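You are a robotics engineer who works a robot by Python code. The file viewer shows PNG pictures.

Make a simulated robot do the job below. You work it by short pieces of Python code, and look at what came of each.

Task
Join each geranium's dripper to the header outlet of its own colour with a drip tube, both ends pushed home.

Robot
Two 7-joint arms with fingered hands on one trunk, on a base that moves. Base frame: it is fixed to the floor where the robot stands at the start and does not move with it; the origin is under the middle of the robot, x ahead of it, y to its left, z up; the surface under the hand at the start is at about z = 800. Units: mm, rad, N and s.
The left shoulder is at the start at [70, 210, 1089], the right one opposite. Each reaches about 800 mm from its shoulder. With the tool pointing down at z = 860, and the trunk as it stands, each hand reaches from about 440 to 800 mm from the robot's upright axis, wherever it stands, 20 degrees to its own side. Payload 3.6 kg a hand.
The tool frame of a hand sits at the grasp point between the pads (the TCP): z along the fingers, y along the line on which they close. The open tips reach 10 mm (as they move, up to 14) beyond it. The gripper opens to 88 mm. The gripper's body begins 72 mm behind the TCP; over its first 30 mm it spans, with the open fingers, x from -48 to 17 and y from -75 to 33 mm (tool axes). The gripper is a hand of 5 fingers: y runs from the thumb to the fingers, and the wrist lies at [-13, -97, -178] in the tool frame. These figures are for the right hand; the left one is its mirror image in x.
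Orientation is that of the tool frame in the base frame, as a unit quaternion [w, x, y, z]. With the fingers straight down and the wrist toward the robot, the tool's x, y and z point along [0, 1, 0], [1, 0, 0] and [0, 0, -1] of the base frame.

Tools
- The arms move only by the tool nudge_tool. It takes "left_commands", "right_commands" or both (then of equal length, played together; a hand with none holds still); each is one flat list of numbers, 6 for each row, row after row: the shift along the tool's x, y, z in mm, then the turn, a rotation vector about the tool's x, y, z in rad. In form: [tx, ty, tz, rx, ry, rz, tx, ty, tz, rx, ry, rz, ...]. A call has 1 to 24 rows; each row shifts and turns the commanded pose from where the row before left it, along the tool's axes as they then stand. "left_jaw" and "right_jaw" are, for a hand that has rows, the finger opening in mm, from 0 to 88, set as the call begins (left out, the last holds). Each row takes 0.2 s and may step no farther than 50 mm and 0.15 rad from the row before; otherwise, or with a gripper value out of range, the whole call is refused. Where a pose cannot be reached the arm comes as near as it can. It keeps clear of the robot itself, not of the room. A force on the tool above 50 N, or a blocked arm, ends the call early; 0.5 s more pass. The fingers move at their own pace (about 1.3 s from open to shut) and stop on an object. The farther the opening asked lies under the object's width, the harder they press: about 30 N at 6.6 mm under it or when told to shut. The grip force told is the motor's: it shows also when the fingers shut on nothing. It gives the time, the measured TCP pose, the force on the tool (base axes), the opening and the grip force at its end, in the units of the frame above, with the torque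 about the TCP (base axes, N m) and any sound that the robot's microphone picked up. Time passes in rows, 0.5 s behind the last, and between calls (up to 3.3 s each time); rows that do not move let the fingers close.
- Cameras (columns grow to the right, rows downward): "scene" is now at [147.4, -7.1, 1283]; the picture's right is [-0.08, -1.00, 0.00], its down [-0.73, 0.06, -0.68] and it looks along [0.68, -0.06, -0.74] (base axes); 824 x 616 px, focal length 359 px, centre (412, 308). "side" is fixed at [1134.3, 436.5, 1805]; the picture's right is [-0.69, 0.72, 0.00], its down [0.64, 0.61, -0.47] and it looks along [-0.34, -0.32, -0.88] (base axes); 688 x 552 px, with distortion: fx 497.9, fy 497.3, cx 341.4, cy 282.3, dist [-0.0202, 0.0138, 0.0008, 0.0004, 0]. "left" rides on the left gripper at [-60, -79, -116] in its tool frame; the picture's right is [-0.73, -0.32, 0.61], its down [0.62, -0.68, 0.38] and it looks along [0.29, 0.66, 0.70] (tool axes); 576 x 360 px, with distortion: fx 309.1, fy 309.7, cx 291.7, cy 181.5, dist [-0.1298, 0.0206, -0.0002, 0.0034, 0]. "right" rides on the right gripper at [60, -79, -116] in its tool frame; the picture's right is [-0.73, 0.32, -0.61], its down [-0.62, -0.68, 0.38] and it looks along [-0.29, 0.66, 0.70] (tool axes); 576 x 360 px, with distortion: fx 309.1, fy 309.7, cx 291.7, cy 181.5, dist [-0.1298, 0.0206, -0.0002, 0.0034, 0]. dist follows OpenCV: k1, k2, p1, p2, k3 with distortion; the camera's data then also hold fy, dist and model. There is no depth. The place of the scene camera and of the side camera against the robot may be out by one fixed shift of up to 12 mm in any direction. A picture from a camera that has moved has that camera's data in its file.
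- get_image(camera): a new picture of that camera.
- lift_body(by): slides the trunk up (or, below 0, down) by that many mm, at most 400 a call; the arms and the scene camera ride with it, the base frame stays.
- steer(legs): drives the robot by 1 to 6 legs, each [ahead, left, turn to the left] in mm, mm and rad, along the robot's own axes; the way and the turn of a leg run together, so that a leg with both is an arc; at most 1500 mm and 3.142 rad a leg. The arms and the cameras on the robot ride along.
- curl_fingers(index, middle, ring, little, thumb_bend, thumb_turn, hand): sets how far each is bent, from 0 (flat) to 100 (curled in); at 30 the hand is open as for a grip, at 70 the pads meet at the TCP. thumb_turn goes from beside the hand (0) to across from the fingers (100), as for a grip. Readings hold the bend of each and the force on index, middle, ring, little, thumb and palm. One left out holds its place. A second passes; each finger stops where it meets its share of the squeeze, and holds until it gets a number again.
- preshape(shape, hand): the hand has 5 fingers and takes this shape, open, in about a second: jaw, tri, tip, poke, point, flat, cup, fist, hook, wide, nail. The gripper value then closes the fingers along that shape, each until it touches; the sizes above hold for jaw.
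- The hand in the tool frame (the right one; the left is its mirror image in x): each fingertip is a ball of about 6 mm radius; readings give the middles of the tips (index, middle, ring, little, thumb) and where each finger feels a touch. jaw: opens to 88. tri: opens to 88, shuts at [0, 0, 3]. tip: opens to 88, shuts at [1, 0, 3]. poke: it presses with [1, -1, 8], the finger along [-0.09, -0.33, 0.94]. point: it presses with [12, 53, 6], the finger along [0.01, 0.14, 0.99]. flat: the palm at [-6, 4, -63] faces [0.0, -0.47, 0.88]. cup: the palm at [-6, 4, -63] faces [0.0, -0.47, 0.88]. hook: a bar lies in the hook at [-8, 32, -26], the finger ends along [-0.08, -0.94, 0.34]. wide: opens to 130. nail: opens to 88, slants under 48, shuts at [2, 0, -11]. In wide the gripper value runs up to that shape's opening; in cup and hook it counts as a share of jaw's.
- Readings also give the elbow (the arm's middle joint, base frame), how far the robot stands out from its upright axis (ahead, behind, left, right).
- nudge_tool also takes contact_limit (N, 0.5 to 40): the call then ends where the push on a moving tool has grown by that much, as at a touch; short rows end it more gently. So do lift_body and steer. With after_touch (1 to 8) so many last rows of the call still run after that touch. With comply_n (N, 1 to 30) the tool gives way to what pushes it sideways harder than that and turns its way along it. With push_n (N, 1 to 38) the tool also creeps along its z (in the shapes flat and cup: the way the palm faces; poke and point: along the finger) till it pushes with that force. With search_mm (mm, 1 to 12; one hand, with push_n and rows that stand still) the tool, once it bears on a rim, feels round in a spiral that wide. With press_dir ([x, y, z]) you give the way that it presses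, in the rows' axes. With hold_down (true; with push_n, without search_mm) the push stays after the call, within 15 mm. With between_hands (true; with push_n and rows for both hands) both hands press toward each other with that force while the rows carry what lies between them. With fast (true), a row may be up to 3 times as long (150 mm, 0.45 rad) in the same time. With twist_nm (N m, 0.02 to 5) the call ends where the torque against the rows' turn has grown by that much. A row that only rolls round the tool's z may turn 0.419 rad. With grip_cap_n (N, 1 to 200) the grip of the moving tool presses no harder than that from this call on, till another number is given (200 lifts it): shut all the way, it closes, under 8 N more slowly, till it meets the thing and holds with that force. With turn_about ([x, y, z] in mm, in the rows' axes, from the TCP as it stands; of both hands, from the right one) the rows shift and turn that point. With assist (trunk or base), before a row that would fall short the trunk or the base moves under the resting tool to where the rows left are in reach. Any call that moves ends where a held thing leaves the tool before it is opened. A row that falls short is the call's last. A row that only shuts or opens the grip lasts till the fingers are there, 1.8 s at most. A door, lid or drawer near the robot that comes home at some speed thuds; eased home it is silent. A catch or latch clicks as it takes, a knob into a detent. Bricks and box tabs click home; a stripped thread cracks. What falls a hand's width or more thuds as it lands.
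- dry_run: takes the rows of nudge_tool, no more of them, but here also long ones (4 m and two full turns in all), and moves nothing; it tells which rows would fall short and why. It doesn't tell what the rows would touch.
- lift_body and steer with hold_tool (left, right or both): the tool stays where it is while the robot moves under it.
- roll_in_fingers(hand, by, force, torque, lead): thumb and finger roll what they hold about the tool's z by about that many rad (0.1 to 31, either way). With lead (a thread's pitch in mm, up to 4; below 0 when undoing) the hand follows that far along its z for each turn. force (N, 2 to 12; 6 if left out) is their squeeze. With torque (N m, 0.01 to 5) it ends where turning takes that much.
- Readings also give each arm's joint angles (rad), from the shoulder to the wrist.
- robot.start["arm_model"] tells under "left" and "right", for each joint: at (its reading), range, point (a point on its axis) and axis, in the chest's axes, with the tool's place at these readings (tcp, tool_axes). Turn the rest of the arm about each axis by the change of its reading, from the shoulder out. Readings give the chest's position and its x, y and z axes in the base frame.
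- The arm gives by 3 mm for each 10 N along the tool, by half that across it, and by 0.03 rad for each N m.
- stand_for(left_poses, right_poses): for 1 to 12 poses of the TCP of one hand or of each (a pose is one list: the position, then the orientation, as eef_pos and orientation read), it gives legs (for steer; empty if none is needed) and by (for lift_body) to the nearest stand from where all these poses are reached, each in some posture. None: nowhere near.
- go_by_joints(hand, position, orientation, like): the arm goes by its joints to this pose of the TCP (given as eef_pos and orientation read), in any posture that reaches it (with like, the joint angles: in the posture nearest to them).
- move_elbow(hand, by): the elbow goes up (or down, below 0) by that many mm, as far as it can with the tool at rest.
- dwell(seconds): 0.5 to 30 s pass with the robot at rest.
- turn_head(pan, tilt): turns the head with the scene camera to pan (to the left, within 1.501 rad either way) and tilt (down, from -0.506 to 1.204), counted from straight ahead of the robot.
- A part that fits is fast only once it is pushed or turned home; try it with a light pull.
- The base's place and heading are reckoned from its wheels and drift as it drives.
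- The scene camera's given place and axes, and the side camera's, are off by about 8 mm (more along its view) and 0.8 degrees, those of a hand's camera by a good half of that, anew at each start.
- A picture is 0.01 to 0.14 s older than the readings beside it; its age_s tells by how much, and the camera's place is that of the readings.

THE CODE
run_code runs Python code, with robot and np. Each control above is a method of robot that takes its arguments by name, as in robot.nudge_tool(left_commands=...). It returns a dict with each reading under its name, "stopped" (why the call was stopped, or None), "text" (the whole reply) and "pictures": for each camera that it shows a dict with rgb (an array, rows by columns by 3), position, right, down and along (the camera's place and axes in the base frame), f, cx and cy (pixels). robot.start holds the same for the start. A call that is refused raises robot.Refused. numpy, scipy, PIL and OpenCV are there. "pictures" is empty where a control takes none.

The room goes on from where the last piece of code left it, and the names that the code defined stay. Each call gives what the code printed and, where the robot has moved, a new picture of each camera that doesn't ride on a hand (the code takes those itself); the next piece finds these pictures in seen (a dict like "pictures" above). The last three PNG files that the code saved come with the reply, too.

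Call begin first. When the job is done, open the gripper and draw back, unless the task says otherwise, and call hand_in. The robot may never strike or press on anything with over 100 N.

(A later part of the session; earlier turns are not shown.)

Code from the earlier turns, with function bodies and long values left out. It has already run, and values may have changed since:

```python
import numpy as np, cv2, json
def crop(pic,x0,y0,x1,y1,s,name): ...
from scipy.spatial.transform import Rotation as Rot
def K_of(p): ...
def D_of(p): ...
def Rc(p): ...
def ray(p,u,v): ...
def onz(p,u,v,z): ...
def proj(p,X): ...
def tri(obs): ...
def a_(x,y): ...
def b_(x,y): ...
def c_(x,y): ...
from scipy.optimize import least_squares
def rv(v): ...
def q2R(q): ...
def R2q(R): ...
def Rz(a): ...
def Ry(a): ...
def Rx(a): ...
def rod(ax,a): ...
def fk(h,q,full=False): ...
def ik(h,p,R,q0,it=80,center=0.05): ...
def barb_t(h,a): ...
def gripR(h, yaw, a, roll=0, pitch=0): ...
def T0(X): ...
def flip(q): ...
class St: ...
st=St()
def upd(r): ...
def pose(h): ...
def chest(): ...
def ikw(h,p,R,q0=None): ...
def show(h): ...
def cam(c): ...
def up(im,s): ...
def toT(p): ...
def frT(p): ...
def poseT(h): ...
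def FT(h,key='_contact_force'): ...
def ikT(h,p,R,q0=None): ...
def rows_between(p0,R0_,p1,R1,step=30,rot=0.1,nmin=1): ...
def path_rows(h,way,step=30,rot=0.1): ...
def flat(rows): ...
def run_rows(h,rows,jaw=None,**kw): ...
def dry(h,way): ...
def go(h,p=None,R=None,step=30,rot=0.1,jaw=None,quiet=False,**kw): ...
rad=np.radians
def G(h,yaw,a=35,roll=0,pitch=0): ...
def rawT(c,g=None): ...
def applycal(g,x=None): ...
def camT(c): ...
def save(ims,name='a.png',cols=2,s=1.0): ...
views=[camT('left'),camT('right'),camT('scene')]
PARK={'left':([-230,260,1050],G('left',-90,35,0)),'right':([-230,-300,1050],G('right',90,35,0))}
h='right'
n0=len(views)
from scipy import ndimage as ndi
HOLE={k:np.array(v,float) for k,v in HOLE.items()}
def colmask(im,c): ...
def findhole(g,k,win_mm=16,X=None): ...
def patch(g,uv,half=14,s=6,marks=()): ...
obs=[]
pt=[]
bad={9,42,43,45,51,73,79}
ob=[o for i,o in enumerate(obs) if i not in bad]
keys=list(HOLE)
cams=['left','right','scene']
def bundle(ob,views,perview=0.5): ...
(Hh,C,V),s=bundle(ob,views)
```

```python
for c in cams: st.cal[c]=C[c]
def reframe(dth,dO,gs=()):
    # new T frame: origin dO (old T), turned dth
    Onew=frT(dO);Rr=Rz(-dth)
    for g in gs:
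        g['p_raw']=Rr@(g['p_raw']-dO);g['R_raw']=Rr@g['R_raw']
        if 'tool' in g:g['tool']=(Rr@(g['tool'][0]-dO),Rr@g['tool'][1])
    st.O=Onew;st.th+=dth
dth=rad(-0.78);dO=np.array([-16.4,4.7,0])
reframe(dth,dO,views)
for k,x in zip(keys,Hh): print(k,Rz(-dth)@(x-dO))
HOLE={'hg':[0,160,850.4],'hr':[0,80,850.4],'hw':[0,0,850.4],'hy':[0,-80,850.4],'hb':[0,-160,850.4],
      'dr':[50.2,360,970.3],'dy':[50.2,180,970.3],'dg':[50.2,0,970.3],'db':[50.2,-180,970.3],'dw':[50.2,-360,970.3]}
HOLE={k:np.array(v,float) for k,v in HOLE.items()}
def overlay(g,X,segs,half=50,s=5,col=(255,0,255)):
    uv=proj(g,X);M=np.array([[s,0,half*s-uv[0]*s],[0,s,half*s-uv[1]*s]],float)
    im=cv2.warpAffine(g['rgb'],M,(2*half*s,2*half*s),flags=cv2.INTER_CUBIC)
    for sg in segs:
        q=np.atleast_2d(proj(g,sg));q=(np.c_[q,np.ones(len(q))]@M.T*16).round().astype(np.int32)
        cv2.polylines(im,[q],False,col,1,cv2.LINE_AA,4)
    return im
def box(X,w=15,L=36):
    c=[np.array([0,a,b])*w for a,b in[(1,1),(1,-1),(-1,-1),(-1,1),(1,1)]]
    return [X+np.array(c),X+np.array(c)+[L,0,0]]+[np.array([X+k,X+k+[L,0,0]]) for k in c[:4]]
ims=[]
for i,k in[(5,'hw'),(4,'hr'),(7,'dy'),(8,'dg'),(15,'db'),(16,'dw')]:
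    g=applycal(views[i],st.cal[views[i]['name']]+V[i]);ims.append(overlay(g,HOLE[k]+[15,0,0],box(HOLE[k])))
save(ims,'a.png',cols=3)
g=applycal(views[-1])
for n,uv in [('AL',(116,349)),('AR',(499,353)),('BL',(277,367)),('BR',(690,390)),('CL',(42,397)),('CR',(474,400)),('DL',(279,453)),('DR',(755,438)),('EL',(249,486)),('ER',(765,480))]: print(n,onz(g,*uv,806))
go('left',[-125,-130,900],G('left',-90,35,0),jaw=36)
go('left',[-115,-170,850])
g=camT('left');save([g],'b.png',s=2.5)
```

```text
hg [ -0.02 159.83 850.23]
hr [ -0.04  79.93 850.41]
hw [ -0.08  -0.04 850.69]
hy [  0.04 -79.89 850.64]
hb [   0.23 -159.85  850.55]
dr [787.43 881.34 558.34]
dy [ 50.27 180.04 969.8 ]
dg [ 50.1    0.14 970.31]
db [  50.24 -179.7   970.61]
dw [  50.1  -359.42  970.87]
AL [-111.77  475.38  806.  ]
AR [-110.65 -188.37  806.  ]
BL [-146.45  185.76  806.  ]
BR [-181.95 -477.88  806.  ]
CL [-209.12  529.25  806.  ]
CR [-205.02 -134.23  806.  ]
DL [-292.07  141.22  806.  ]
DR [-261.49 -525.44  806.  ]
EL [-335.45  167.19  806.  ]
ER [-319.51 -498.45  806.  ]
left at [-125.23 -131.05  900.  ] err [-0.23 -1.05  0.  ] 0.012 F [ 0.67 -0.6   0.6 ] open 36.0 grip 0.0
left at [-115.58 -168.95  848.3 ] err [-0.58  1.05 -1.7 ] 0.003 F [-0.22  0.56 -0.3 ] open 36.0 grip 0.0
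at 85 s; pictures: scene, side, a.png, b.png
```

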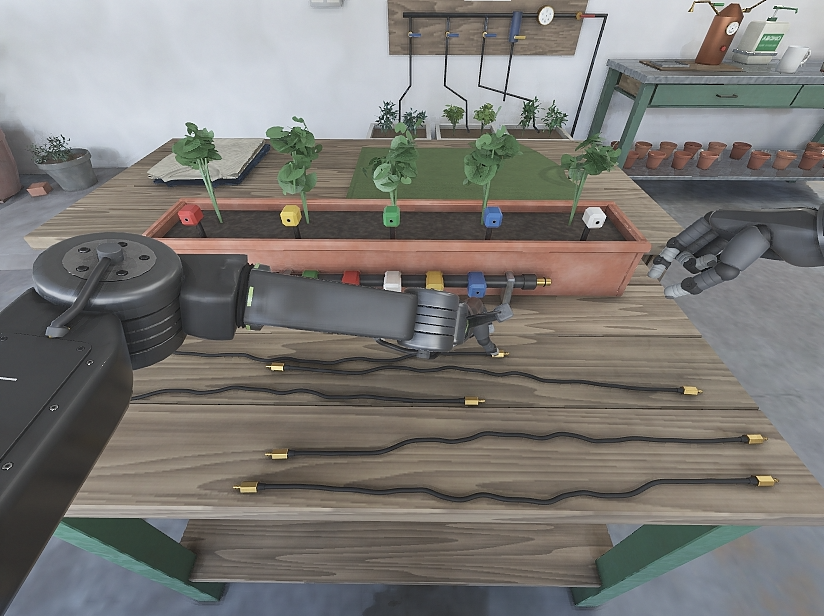

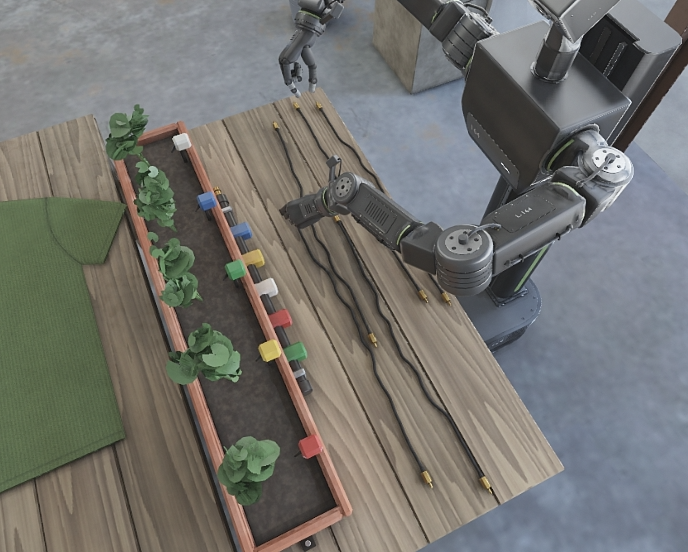

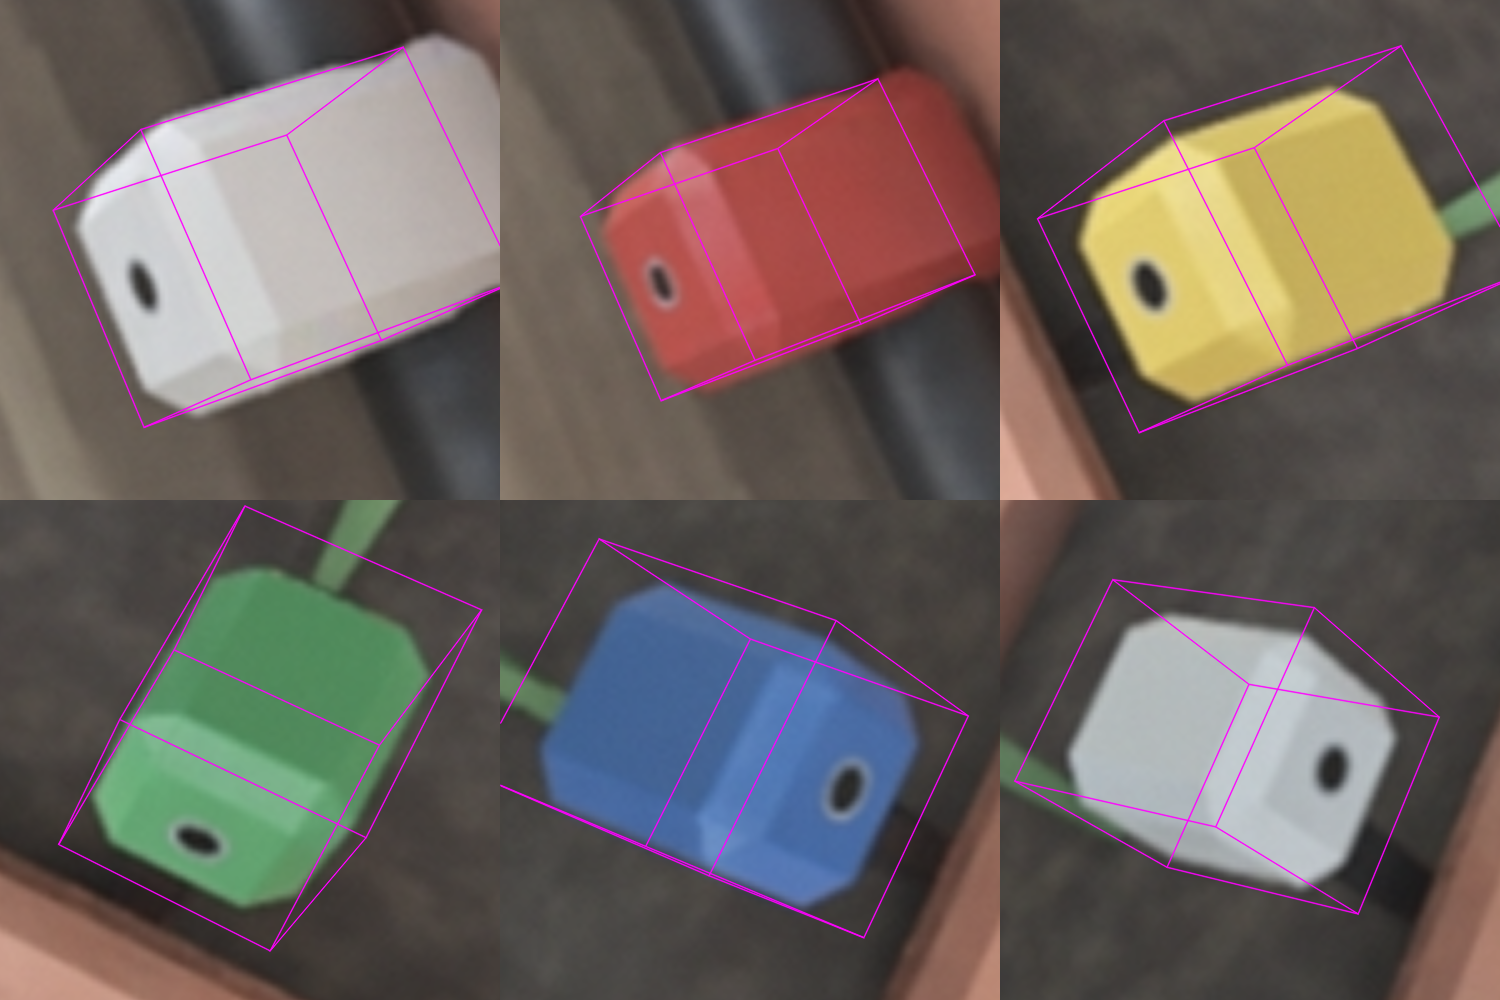

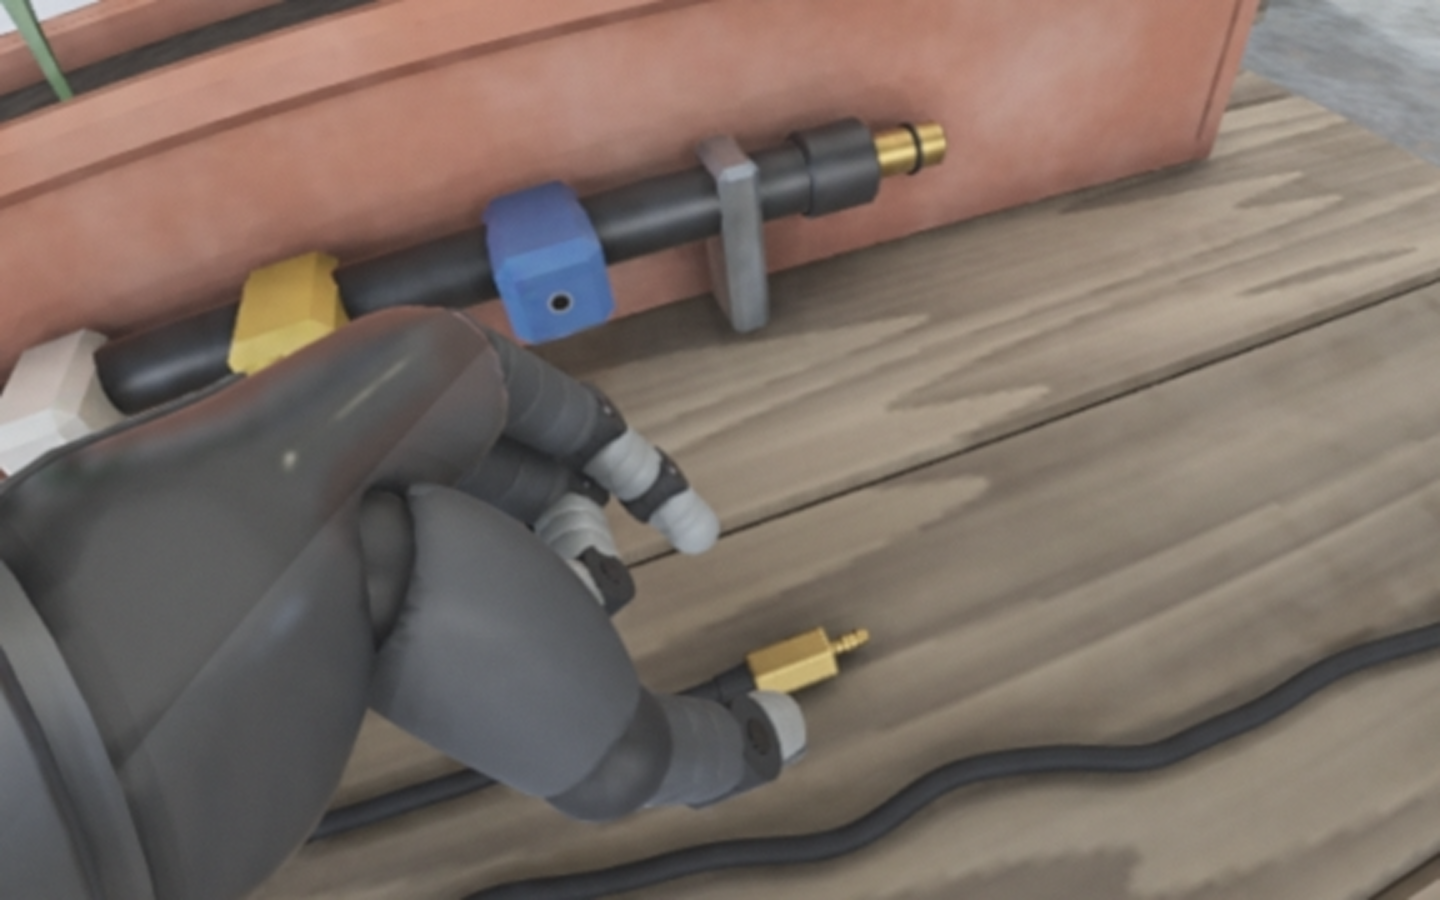

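```python
fv=[g]
go('left',[-112,-150,830]);fv.append(camT('left'))
go('left',[-120,-140,835],G('left',-60,35,0));fv.append(camT('left'))
Xf=np.array([-111,-190,806.])
ims=[]
for g in fv:
    uv=proj(g,Xf);ims.append(patch(g,uv,42,6));print(uv,(Xf-g['position'])@g['along'])
save(ims,'a.png',cols=3)
```

```text
left at [-110.71 -150.48  830.4 ] err [ 1.29 -0.48  0.4 ] 0.002 F [ 0.02  0.76 -0.1 ] open 36.0 grip 0.1
left at [-120.14 -139.9   836.9 ] err [-0.14  0.1   1.9 ] 0.007 F [ 0.41 -0.49  0.3 ] open 36.0 grip 0.1
[322.47 265.54] 188.26930923893406
[356.17 245.94] 174.97522499442346
[380.74 266.63] 170.05934788724144
at 88 s; pictures: scene, side, a.png
```

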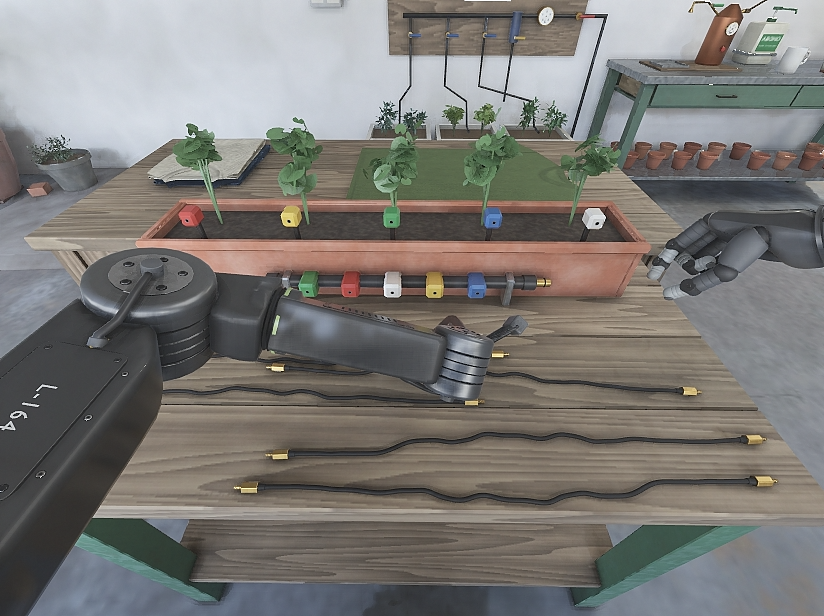

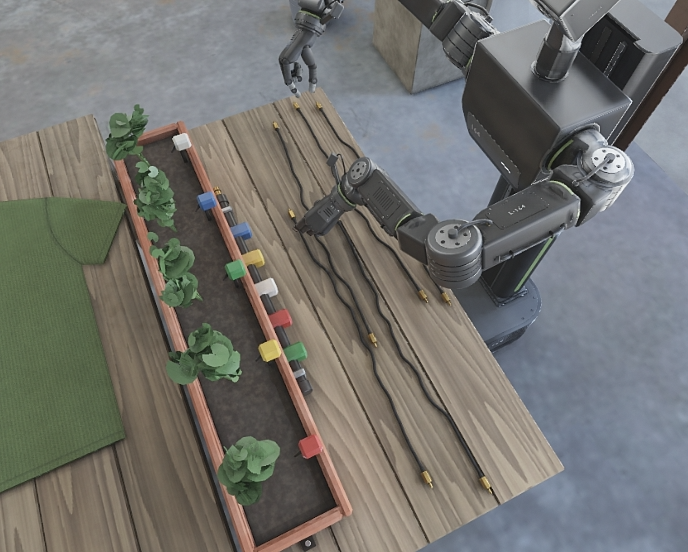

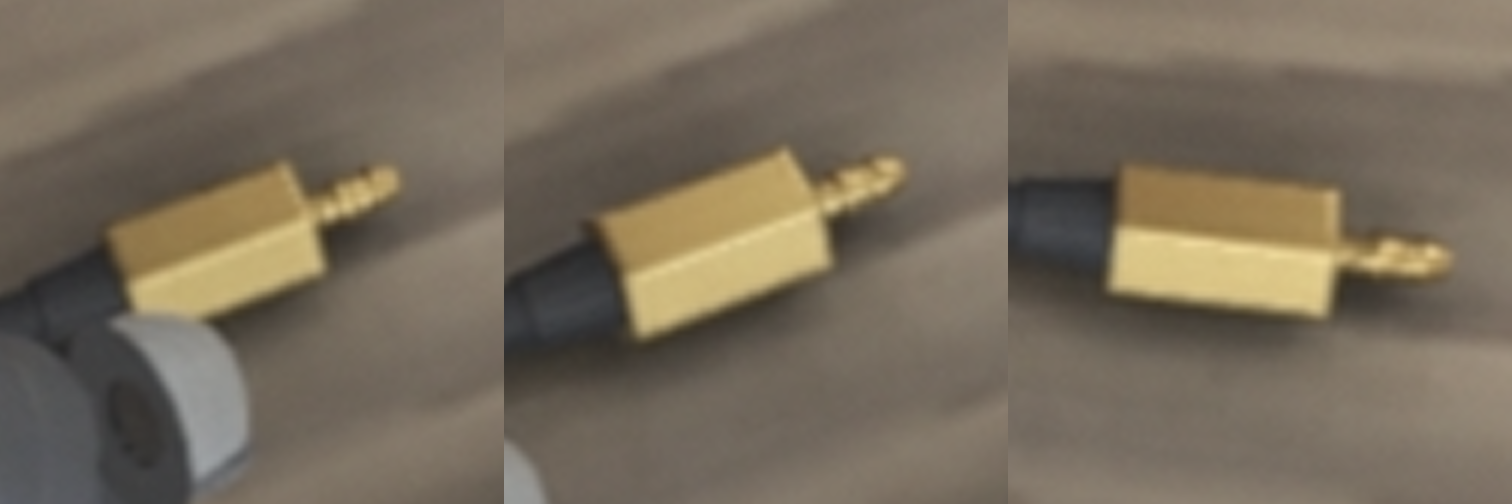

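```python
pts=[{'TL':(106,232),'TR':(287,162),'ML':(125,280),'MR':(309,215),'BR':(327,272),'tip':(402,178)},
{'TL':(93,215),'TR':(284,149),'ML':(117,272),'MR':(314,207),'BL':(136,341),'BR':(329,265),'tip':(403,168)},
{'TL':(115,165),'TR':(332,190),'ML':(106,226),'MR':(327,249),'BL':(102,291),'BR':(321,318),'tip':(445,260)}]
def hexpt(x,k):
    c=x[:3];R=Rz(x[3])@Ry(x[4])@Rx(x[5]);r,L,Lt=x[6:9]
    if k=='tip':return c+R@[L/2+Lt,0,0]
    ang={'T':60,'M':120,'B':180}[k[0]];s=1 if k[1]=='R' else -1
    return c+R@[s*L/2,r*np.cos(rad(ang)),r*np.sin(rad(ang))]
def res(x):
    o=[]
    for g,pp in zip(fv,pts):
        c=proj(g,Xf)
        for k,v in pp.items(): o+=list(proj(g,hexpt(x,k))-(c+(np.array(v)-252)/6))
    return np.array(o)
for fixz in (False,True):
    s=least_squares(lambda x:np.r_[res(x),(x[2]-806.3)*(10 if fixz else 0),x[4]*100],[-111,-188,806,-np.pi/2,0,0,7,20,10]);print(s.x,np.degrees(s.x[3:6]),np.sqrt(np.mean(s.fun**2)))
print([g['position'] for g in fv])
```

```text
[-107.57 -186.74  802.68   -1.58   -0.     -0.04    6.85   20.21   11.93] [-90.25  -0.1   -2.44] 0.8355609720157107
[-109.35 -186.06  806.29   -1.58   -0.     -0.03    6.68   19.81   11.68] [-90.26  -0.07  -1.97] 0.9076555019354489
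[array([-193.37, -158.38,  981.16]), array([-188.68, -139.13,  963.17]), array([-195.09, -167.42,  967.54])]
at 88 s; pictures: none, as the robot has not moved
```

```python
print(res(s.x).reshape(-1,2).T)
FR,FL,FT_=6.93,20.,12.
def fit_segs(c,R,r=None):
    r=FR if r is None else r
    a=np.arange(7)*np.pi/3;ring=np.c_[np.zeros(7),r*np.cos(a),r*np.sin(a)]
    sg=[ring+[FL/2,0,0],ring-[FL/2,0,0]]+[np.array([k+[FL/2,0,0],k-[FL/2,0,0]]) for k in ring[:6]]+[np.array([[FL/2,0,0],[FL/2+FT_,0,0]])]
    return [c+k@R.T for k in sg]
x=s.x
save([overlay(g,Xf,fit_segs(x[:3],Rz(x[3])@Ry(x[4])@Rx(x[5])),42,6) for g in fv],'a.png',cols=3)
for g in fv:
    print(g['age_s'],[(k,(f[0]-proj(g,HOLE[k])).round(2)) for k in HOLE for f in [findhole(g,k,5)] if f is not None])
```

```text
[[-0.4  -0.31  0.24  0.46 -0.23 -0.02  0.58  0.68  1.5   1.27  0.81  0.79  0.8  -0.5  -0.74  0.29  0.26 -0.35 -0.56 -0.18]
 [-0.55  0.08  0.72  0.12 -0.13  0.14  1.65  0.99  1.71  0.39  0.49  0.97  1.19 -1.73 -1.72 -1.45 -0.87 -1.82 -1.83 -0.51]]
0.035 [('hw', array([ 6.99, -3.91])), ('hb', array([ 0.47, -0.61]))]
0.037 [('hw', array([ 1.44, -1.18])), ('hy', array([ 0.68, -0.77])), ('hb', array([-0.39, -0.84]))]
0.04 [('hg', array([2.16, 1.39])), ('hr', array([2.  , 1.34])), ('hw', array([1.68, 1.2 ])), ('hy', array([1.22, 0.97])), ('hb', array([0.82, 0.76]))]
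at 88 s; pictures: a.png
```

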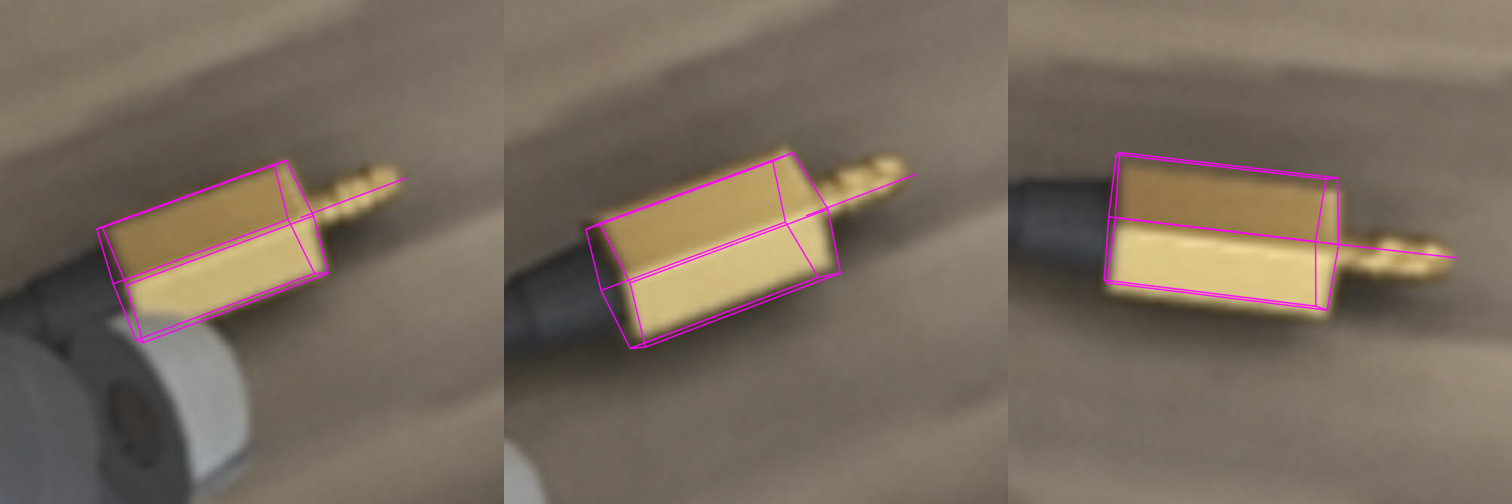

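```python
from scipy.special import erf
ZT=800.3; ZF=ZT+6
def labb(im): 
    l=cv2.cvtColor(im.astype(np.float32)/255,cv2.COLOR_RGB2Lab);return l
_a=np.arange(6)*np.pi/3;_ring=np.c_[np.zeros(6),FR*np.cos(_a),FR*np.sin(_a)]
_HV=np.vstack([_ring+[FL/2,0,0],_ring-[FL/2,0,0],[[FL/2,0,0],[FL/2+FT_-1.8,0,0]]])
def sil(g,c,R,xy,sig=0.9):
    W=c+_HV@R.T;uv=proj(g,W);hull=cv2.convexHull(uv[:12].astype(np.float32),returnPoints=False)[:,0];pl=uv[hull];m=pl.mean(0)
    d=np.full(len(xy),-1e9)
    for i in range(len(pl)):
        a,b=pl[i],pl[(i+1)%len(pl)];e=b-a;L=np.linalg.norm(e)
        if L<1e-6:continue
        n=np.array([e[1],-e[0]])/L
        if n@(a-m)<0:n=-n
        d=np.maximum(d,(xy-a)@n)
    a,b=uv[12],uv[13];e=b-a;t=np.clip((xy-a)@e/(e@e),0,1);sc=g['f']/((W[13]-g['position'])@g['along'])
    d2=np.linalg.norm(xy-a-t[:,None]*e,axis=1)-1.75*sc
    return 0.5*(1-erf(np.minimum(d,d2)/sig/1.414))
def brassdata(g,X,rmm=30,dontcare=False):
    u,v=proj(g,X);sc=g['f']/((X-g['position'])@g['along']);r=rmm*sc;H,W=g['rgb'].shape[:2]
    yy,xx=np.mgrid[:H,:W];m=np.hypot(xx-u,yy-v)<r
    l=labb(g['rgb']);b=l[...,2]-0.9*np.clip(l[...,1]-6,0,None)
    sco=np.clip((b-15)/(33-15),0,1);w=np.ones_like(sco)
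    if dontcare:
        fing=(np.hypot(l[...,1],l[...,2])<5.5);w=1-cv2.dilate(fing.astype(np.uint8),np.ones((3,3))).astype(float)*(sco<0.8)
    return np.c_[xx[m],yy[m]].astype(float),sco[m],w[m]
def findfit(g,X,yaw,z=None,rmm=32):
    z=ZF if z is None else z
    X=np.array([X[0],X[1],z],float)
    for _ in range(2):
        xy,sco,w=brassdata(g,X,rmm);cxy=(xy*(sco>0.6)[:,None]).sum(0)/(sco>0.6).sum();X=onz(g,*cxy,z)
    xy,sco,w=brassdata(g,X,28,True)
    best=None
    for y0 in ([yaw] if yaw is not None else np.arange(8)*45):
        x=np.array([X[0],X[1],y0],float)
        for sig in (2.5,0.9):
            s=least_squares(lambda x:(sil(g,np.array([x[0],x[1],z]),Rz(rad(x[2])),xy,sig)-sco)*w,x,diff_step=None,x_scale=[1,1,3]);x=s.x
        if best is None or s.cost<best.cost:best=s
    x=best.x;return np.array([x[0],x[1],z]),x[2],best.cost
ims=[]
for g in fv:
    c,y,co=findfit(g,Xf,-90);print(c,y,co);ims.append(overlay(g,c,fit_segs(c,Rz(rad(y))),42,6))
save(ims,'a.png',cols=3)
```

```text
[-109.79 -185.31  806.3 ] -87.68503752009202 28.40547380942032
[-108.45 -185.31  806.3 ] -89.60283723558368 21.266191184356188
[-110.27 -185.88  806.3 ] -89.50346826438037 28.987869024349894
at 88 s; pictures: a.png
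```

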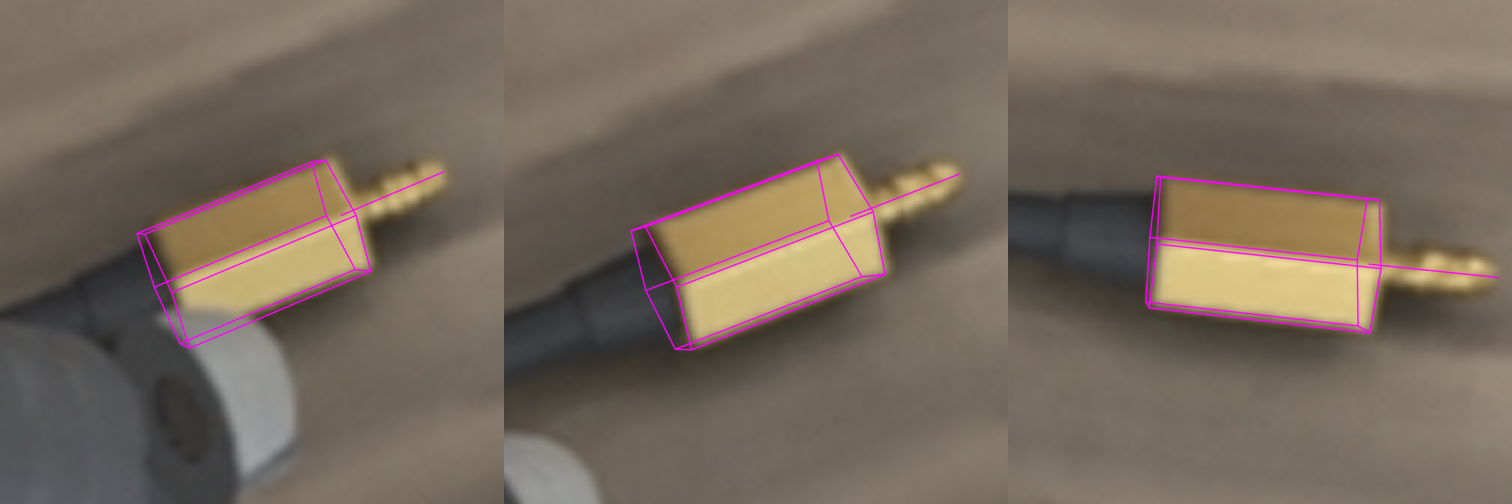

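```python
PP=np.array([0,0,3.3])
def fine(h,p,R,tol=0.5,n=4,verbose=True,**kw):
    p=np.array(p,float)
    for i in range(n):
        p0,R0_=poseT(h);e=p-p0;w=Rot.from_matrix(R0_.T@R).as_rotvec()
        if np.linalg.norm(e)<tol and np.linalg.norm(w)<0.008:break
        r=run_rows(h,rows_between(p0,R0_,p,R,10,0.05)+[np.zeros(6)],**kw)
        if verbose:print('  fine',i,poseT(h)[0]-p)
        if r['stopped']:break
    return poseT(h)[0]-p
def tipsT(h):
    p,R=poseT(h);t=np.array(st.r[h+'_fingertips']);return p+t@R.T
h='left';c=np.array([-109.3,-185.5,ZF]);R=G(h,-89.5,35,0)
go(h,c-R@PP+[0,0,22],R,jaw=28)
fine(h,c-R@PP+[0,0,16],R)
g=camT(h);c2,y2,co=findfit(g,c,-90);print(c2,y2,co);print(tipsT(h)[[0,4]],st.r[h+'_fingertips'])
save([overlay(g,c2,fit_segs(c2,Rz(rad(y2))),70,5)],'a.png')
```

```text
left at [-112.06 -183.36  830.  ] err [-2.74  0.24 -1.  ] 0.008 F [-0.22  0.02  0.2 ] open 25.9 grip 0.2
  fine 0 [-0.3  -0.51 -0.8 ]
  fine 1 [ 0.22 -0.74 -0.  ]
  fine 2 [1.21 0.3  0.8 ]
  fine 3 [-1.2   0.42 -2.  ]
[-109.71 -185.87  806.3 ] -85.31008883943932 43.619862801401005
[[ -91.21 -185.36  820.41]
 [-131.01 -185.03  820.59]] [[-0.4, 19.3, 3.4], [7.0, -2.9, -39.4], [20.8, -5.4, -46.6], [31.3, -6.6, -52.2], [0.0, -20.5, 3.0]]
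at 92 s; pictures: scene, side, a.png
```

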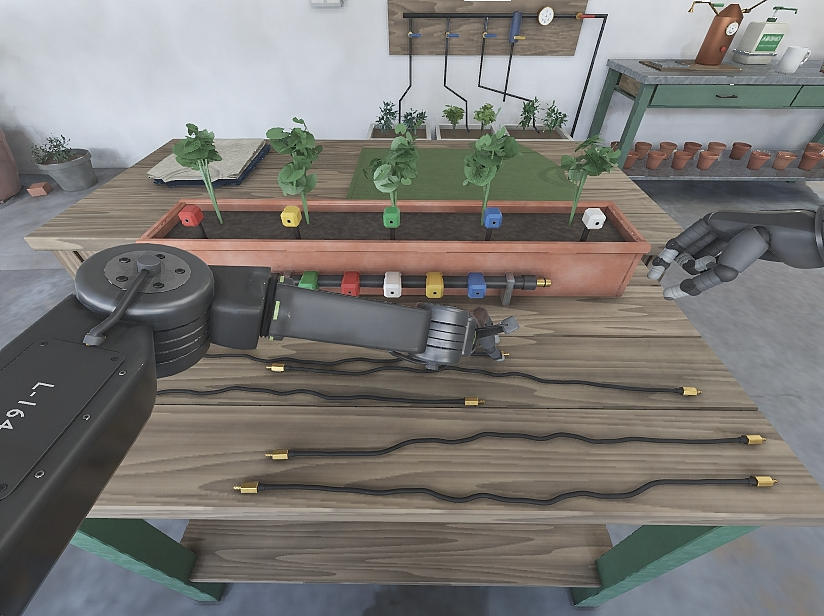

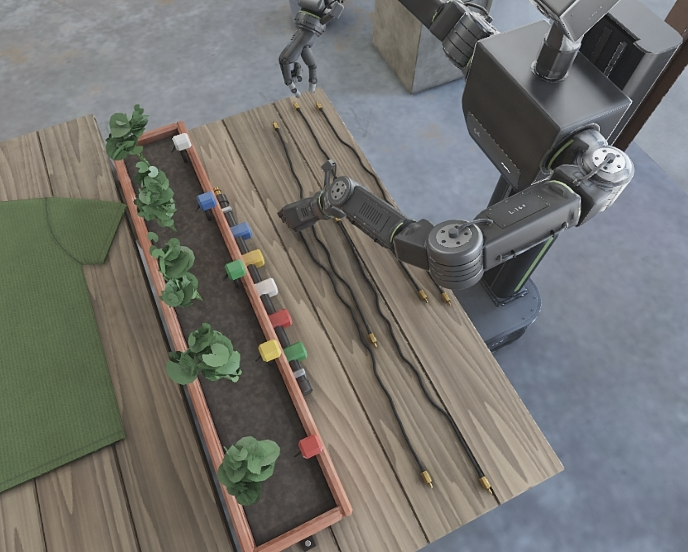

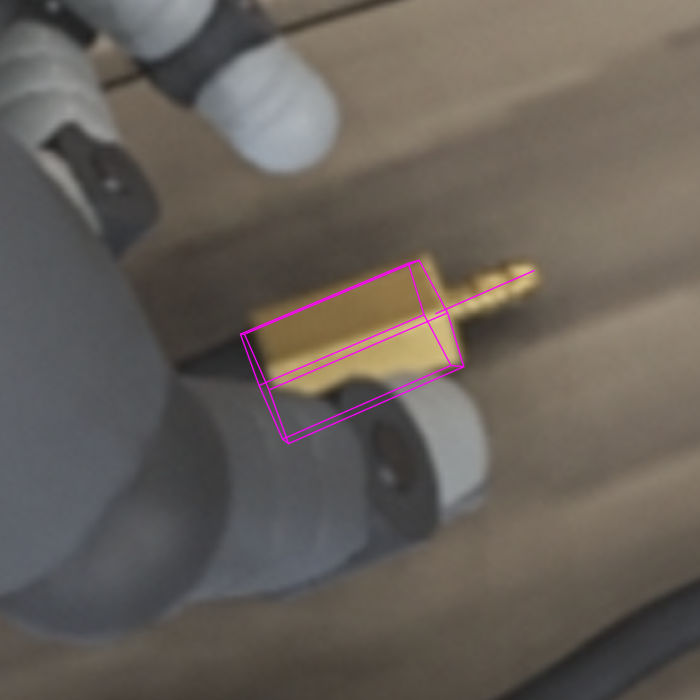

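```python
def step(h,d,n=1,hold=0,**kw):
    p,R=poseT(h);rows=[np.r_[R.T@np.array(d,float)/n,0,0,0]]*n+[np.zeros(6)]*hold
    return run_rows(h,rows,**kw)
def pr(tag): print(tag,poseT(h)[0],st.r[h+'_joint angles'],st.r['chest position'],st.r['time'])
pr('start')
for i in range(2): upd(robot.dwell(seconds=0.5));pr('dwell')
for i in range(3): step(h,[0,0,0]);pr('zero')
for i in range(5): step(h,[0,0,1]);pr('z+1')
for i in range(3): step(h,[1,0,0]);pr('x+1')
for i in range(3): step(h,[-1,0,0]);pr('x-1')
for i in range(5): step(h,[0,0,-1]);pr('z-1')
```

```text
start [-110.52 -183.19  823.  ] [1.534, 0.141, -1.93, 1.541, -2.499, 0.721, -0.972] [248.1, 203.6, 1088.5] 91.9
dwell [-110.26 -182.76  823.3 ] [1.536, 0.141, -1.93, 1.541, -2.498, 0.721, -0.972] [248.1, 203.6, 1088.5] 92.4
dwell [-110.26 -182.76  823.3 ] [1.536, 0.141, -1.93, 1.541, -2.498, 0.721, -0.972] [248.1, 203.6, 1088.5] 92.9
zero [-110.26 -182.76  823.3 ] [1.536, 0.141, -1.93, 1.541, -2.498, 0.721, -0.972] [248.1, 203.6, 1088.5] 93.2
zero [-110.35 -182.8   823.3 ] [1.536, 0.141, -1.93, 1.541, -2.498, 0.721, -0.972] [248.1, 203.6, 1088.5] 93.5
zero [-110.26 -182.76  823.3 ] [1.536, 0.141, -1.93, 1.541, -2.498, 0.721, -0.972] [248.1, 203.6, 1088.5] 93.8
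z+1 [-109.97 -185.12  826.9 ] [1.538, 0.14, -1.929, 1.541, -2.494, 0.723, -0.974] [248.1, 203.5, 1088.5] 94.5
z+1 [-110.35 -183.87  826.9 ] [1.541, 0.141, -1.929, 1.545, -2.492, 0.724, -0.974] [248.1, 203.6, 1088.5] 95.1
z+1 [-110.9  -182.48  825.4 ] [1.541, 0.145, -1.929, 1.548, -2.492, 0.724, -0.976] [248.1, 203.6, 1088.5] 95.6
z+1 [-109.88 -182.08  827.8 ] [1.545, 0.147, -1.927, 1.55, -2.489, 0.724, -0.976] [248.1, 203.6, 1088.5] 96.2
z+1 [-109.31 -182.17  829.5 ] [1.546, 0.147, -1.927, 1.552, -2.487, 0.726, -0.977] [248.1, 203.6, 1088.5] 96.7
x+1 [-109.29 -183.03  828.3 ] [1.545, 0.147, -1.927, 1.546, -2.485, 0.723, -0.979] [248.1, 203.6, 1088.5] 97.1
x+1 [-108.29 -183.38  828.8 ] [1.546, 0.141, -1.927, 1.539, -2.48, 0.719, -0.984] [248.1, 203.5, 1088.5] 97.6
x+1 [-106.67 -183.39  828.1 ] [1.546, 0.143, -1.927, 1.538, -2.48, 0.717, -0.984] [248.1, 203.6, 1088.5] 97.9
x-1 [-106.58 -183.36  828.1 ] [1.546, 0.143, -1.927, 1.538, -2.48, 0.717, -0.984] [248.1, 203.6, 1088.5] 98.2
x-1 [-106.91 -183.06  829.1 ] [1.546, 0.143, -1.927, 1.541, -2.482, 0.721, -0.983] [248.1, 203.6, 1088.5] 98.8
x-1 [-108.35 -183.51  830.  ] [1.546, 0.145, -1.927, 1.546, -2.484, 0.724, -0.981] [248.1, 203.6, 1088.5] 99.2
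z-1 [-108.48 -183.46  829.9 ] [1.546, 0.145, -1.927, 1.546, -2.484, 0.724, -0.981] [248.1, 203.6, 1088.5] 99.5
z-1 [-107.99 -183.05  827.6 ] [1.543, 0.145, -1.927, 1.545, -2.487, 0.723, -0.979] [248.1, 203.6, 1088.5] 100.1
z-1 [-108.03 -182.96  827.4 ] [1.541, 0.145, -1.927, 1.545, -2.489, 0.723, -0.979] [248.1, 203.6, 1088.5] 100.4
z-1 [-108.97 -182.47  825.5 ] [1.538, 0.145, -1.929, 1.543, -2.494, 0.721, -0.977] [248.1, 203.6, 1088.5] 101.1
z-1 [-108.97 -182.47  825.3 ] [1.536, 0.145, -1.929, 1.543, -2.496, 0.721, -0.977] [248.1, 203.6, 1088.5] 101.5
at 102 s; pictures: scene, side
```

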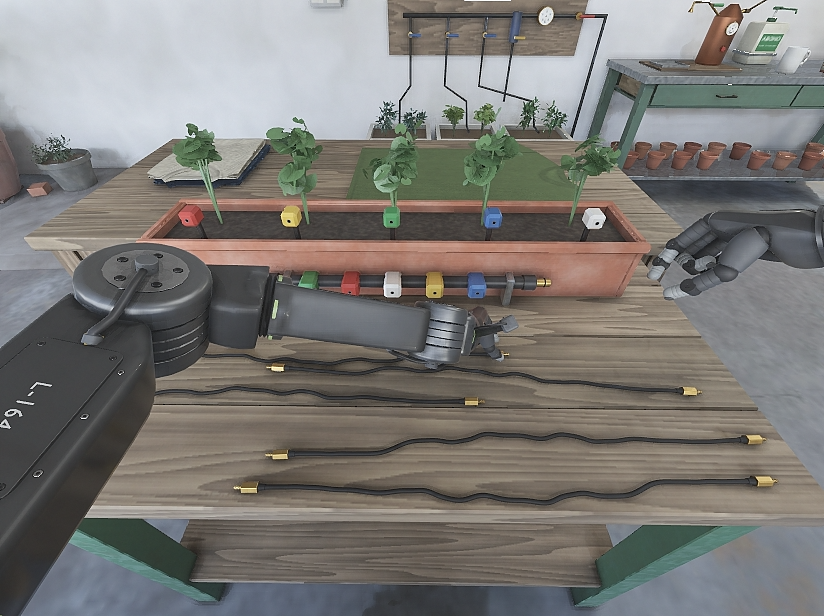

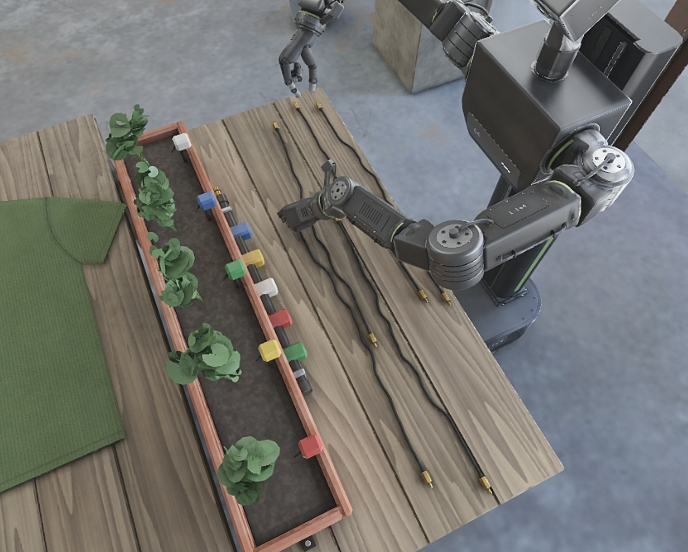

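```python
def fkT(h,r=None):
    r=st.r if r is None else r
    c=np.array(r['chest position'],float);Cx=np.array(r['chest axes'],float).T
    p,R=fk(h,np.array(r[h+'_joint angles']));return toT(c+Cx@p),Rz(-st.th)@Cx@R
cum=np.zeros(3);log=[]
for d in [[0,0,2]]*4+[[2,0,0]]*3+[[0,2,0]]*3+[[-2,0,0]]*3+[[0,-2,0]]*3+[[0,0,-2]]*3:
    step(h,d,hold=1);cum+=d;g=camT(h);c2,y2,co=findfit(g,c,-90)
    log.append(np.r_[poseT(h)[0]-cum,fkT(h)[0]-cum,c2[:2]])
log=np.array(log);print(log-log.mean(0));print(log.mean(0));print(log.std(0))
```

```text
[[-0.99  0.27 -0.46 -0.27  0.43 -0.31  0.49  0.36]
 [ 0.39 -1.34  0.34 -0.23 -0.01 -0.12 -0.12  0.95]
 [ 0.08 -0.82 -0.26  1.19  0.28 -0.99 -1.32 -0.55]
 [ 0.05 -0.18 -0.16 -0.54 -0.64 -0.4  -0.41  1.17]
 [-0.8   0.16 -0.46 -0.69 -0.09 -0.77 -0.26 -1.3 ]
 [ 0.27  0.83  0.14 -0.61  0.14 -0.02 -0.53 -0.28]
 [-0.4  -0.36 -0.06 -0.07 -0.47  0.1  -0.74  0.02]
 [-0.29  0.37  0.04 -0.4  -0.43  0.88  0.42  0.68]
 [ 0.29 -0.11  0.54 -0.58  0.35 -0.1  -0.4  -0.33]
 [ 0.29  0.89  0.54 -0.6  -0.28  0.72  0.38  0.7 ]
 [-0.63 -0.15  0.04  0.67 -0.66  0.64  0.33  0.54]
 [-0.2  -1.63  0.44  0.11 -0.71 -0.32  0.56 -0.64]
 [ 0.07  0.59 -0.56 -0.15 -0.38  0.42  1.19 -0.03]
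 [-0.18  0.78 -0.06  0.39  0.17  0.71 -0.29 -0.3 ]
 [ 0.36 -0.24  0.34  0.32  1.04 -0.33 -0.38  0.05]
 [ 1.13  0.35  0.24  0.74  0.41  0.31 -0.33 -0.01]
 [ 0.58 -0.73  0.04  0.93  0.16  0.07  0.53 -0.51]
 [-0.22  0.78  0.14  0.07  0.17  0.32  1.19  0.17]
 [ 0.2   0.52 -0.76 -0.29  0.51 -0.82 -0.28 -0.68]]
[-109.66 -182.86  824.46 -112.21 -182.69  825.11 -110.41 -184.9 ]
[0.49 0.71 0.36 0.55 0.46 0.53 0.63 0.61]
at 113 s; pictures: scene, side
```

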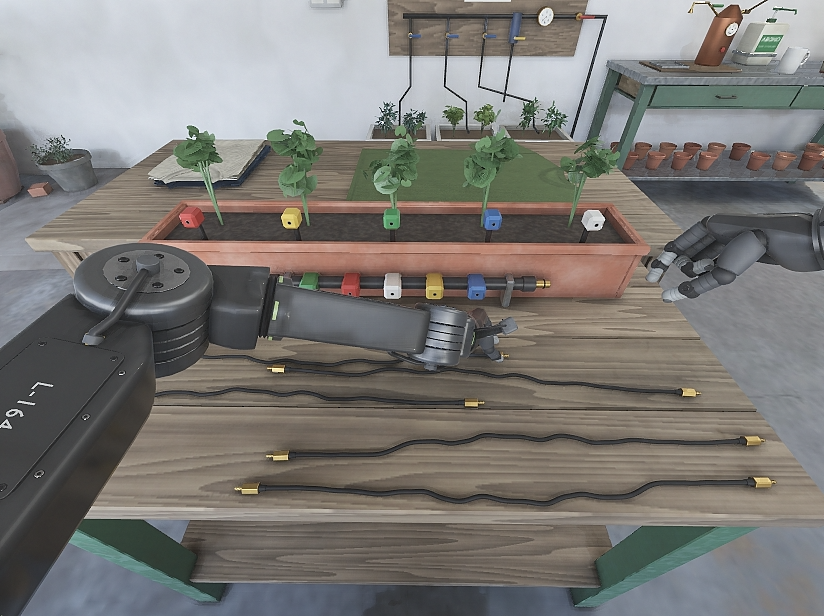

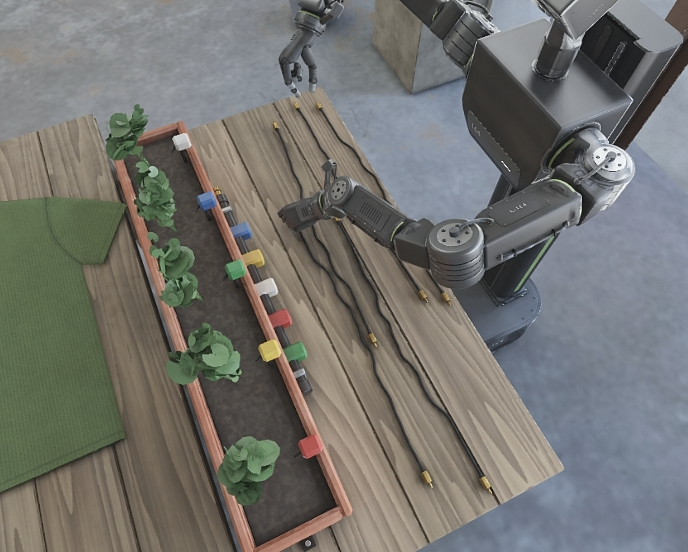

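```python
st.cmd={};st.var={}
def sync(h):
    st.cmd[h]=poseT(h);st.var[h]=0.35
for hh in('left','right'):sync(hh)
st.cmd['left']=(np.array([-109.66,-182.86,824.46])+cum,poseT('left')[1]);st.var['left']=0.05
def run_rows(h,rows,jaw=None,filt=True,**kw):
    for i in range(0,len(rows),24):
        rr=rows[i:i+24];a={h+'_commands':flat(rr)}
        if jaw is not None:a[h+'_jaw']=float(jaw)
        r=upd(robot.nudge_tool(**a,**kw))
        if r['stopped'] or 'push_n' in kw or 'comply_n' in kw:
            sync(h)
            if r['stopped']:return r
            continue
        p,R=st.cmd[h];p0=p.copy();R=R.copy()
        for w in rr: p=p+R@w[:3];R=R@rv(w[3:])
        st.var[h]+=0.01+(0.006*np.linalg.norm(p-p0))**2
        pm,Rm=poseT(h)
        if filt and np.linalg.norm(FT(h))<2.5:
            if np.linalg.norm(pm-p)>4: st.var[h]+=10
            k=st.var[h]/(st.var[h]+0.35);p=p+k*(pm-p);st.var[h]*=1-k
            R=R@rv(0.3*Rot.from_matrix(R.T@Rm).as_rotvec())
        st.cmd[h]=(p,R)
    return r
def path_rows(h,way,step=30,rot=0.1):
    p,R=st.cmd[h];rows=[]
    for (p1,R1) in way:
        p1=p if p1 is None else np.array(p1,float);R1=R if R1 is None else R1
        rows+=rows_between(p,R,p1,R1,step,rot);p,R=p1,R1
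    return rows
def go(h,p=None,R=None,step=30,rot=0.1,jaw=None,quiet=False,hold=1,**kw):
    p0,R0_=st.cmd[h];p=p0 if p is None else np.array(p,float);R=R0_ if R is None else R
    r=run_rows(h,path_rows(h,[(p,R)],step,rot)+[np.zeros(6)]*hold,jaw,**kw)
    p1,R1=poseT(h);e=p1-p;er=np.linalg.norm(Rot.from_matrix(R1@R.T).as_rotvec())
    if not quiet or np.linalg.norm(e)>3 or er>0.03: print(h,'at',p1,'err',e,'%.3f'%er,'F',FT(h),'open',r[h+'_opening'],'grip',r[h+'_finger_force'])
    return r
def step(h,d,n=1,hold=0,**kw):
    p,R=st.cmd[h];rows=[np.r_[R.T@np.array(d,float)/n,0,0,0]]*n+[np.zeros(6)]*hold
    return run_rows(h,rows,**kw)
def brassdata(g,X,rmm=30,dontcare=False):
    u,v=proj(g,X);sc=g['f']/((X-g['position'])@g['along']);r=rmm*sc;H,W=g['rgb'].shape[:2]
    yy,xx=np.mgrid[:H,:W];m=np.hypot(xx-u,yy-v)<r
    l=labb(g['rgb']);b=(l[...,2]-0.9*np.clip(l[...,1]-6,0,None))/(l[...,0]+22)
    sco=np.clip((b-0.2)/(0.34-0.2),0,1);w=np.ones_like(sco)
    if dontcare:
        fing=(np.hypot(l[...,1],l[...,2])<5.5);w=1-cv2.dilate(fing.astype(np.uint8),np.ones((3,3))).astype(float)*(sco<0.8)
    return np.c_[xx[m],yy[m]].astype(float),sco[m],w[m]
for gg in fv+[g]: print(findfit(gg,Xf,-90))
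c=np.array([-109.7,-185.3,ZF]);R=G(h,-89.5,35,0)
go(h,c-R@PP+[0.4,0,6],R,step=6)
r=step(h,[0,0,-8],n=8,contact_limit=2.5)
print(poseT(h)[0],FT(h),tipsT(h)[[0,4]],r[h+'_finger forces'])
g=camT(h);save([patch(g,proj(g,c),70,5)],'a.png')
```

```text
(array([-109.43, -186.09,  806.3 ]), np.float64(-88.94878222001851), np.float64(14.529675807949765))
(array([-108.53, -185.82,  806.3 ]), np.float64(-88.94450571173759), np.float64(11.412776647290846))
(array([-110.32, -186.28,  806.3 ]), np.float64(-89.36804953135034), np.float64(12.283717850038668))
(array([-109.81, -186.28,  806.3 ]), np.float64(-88.47291936725955), np.float64(17.536381065454254))
left at [-107.54 -182.01  814.7 ] err [ 1.78  1.39 -0.3 ] 0.005 F [-0.2   0.78 -0.6 ] open 25.9 grip 0.2
STOPPED: stopped in row 7 (left hand): the force on the tool changed by as much as was asked; the commanded pose now lies on the row's line, as far along as the tool got
[-108.19 -181.73  810.4 ] [ 0.3  -0.21  0.7 ] [[ -88.88 -183.91  807.81]
 [-127.98 -184.05  807.84]] [0.0, 0.1, 0.0, 0.0, 0.7, 0.0]
at 116 s; pictures: scene, side, a.png
```

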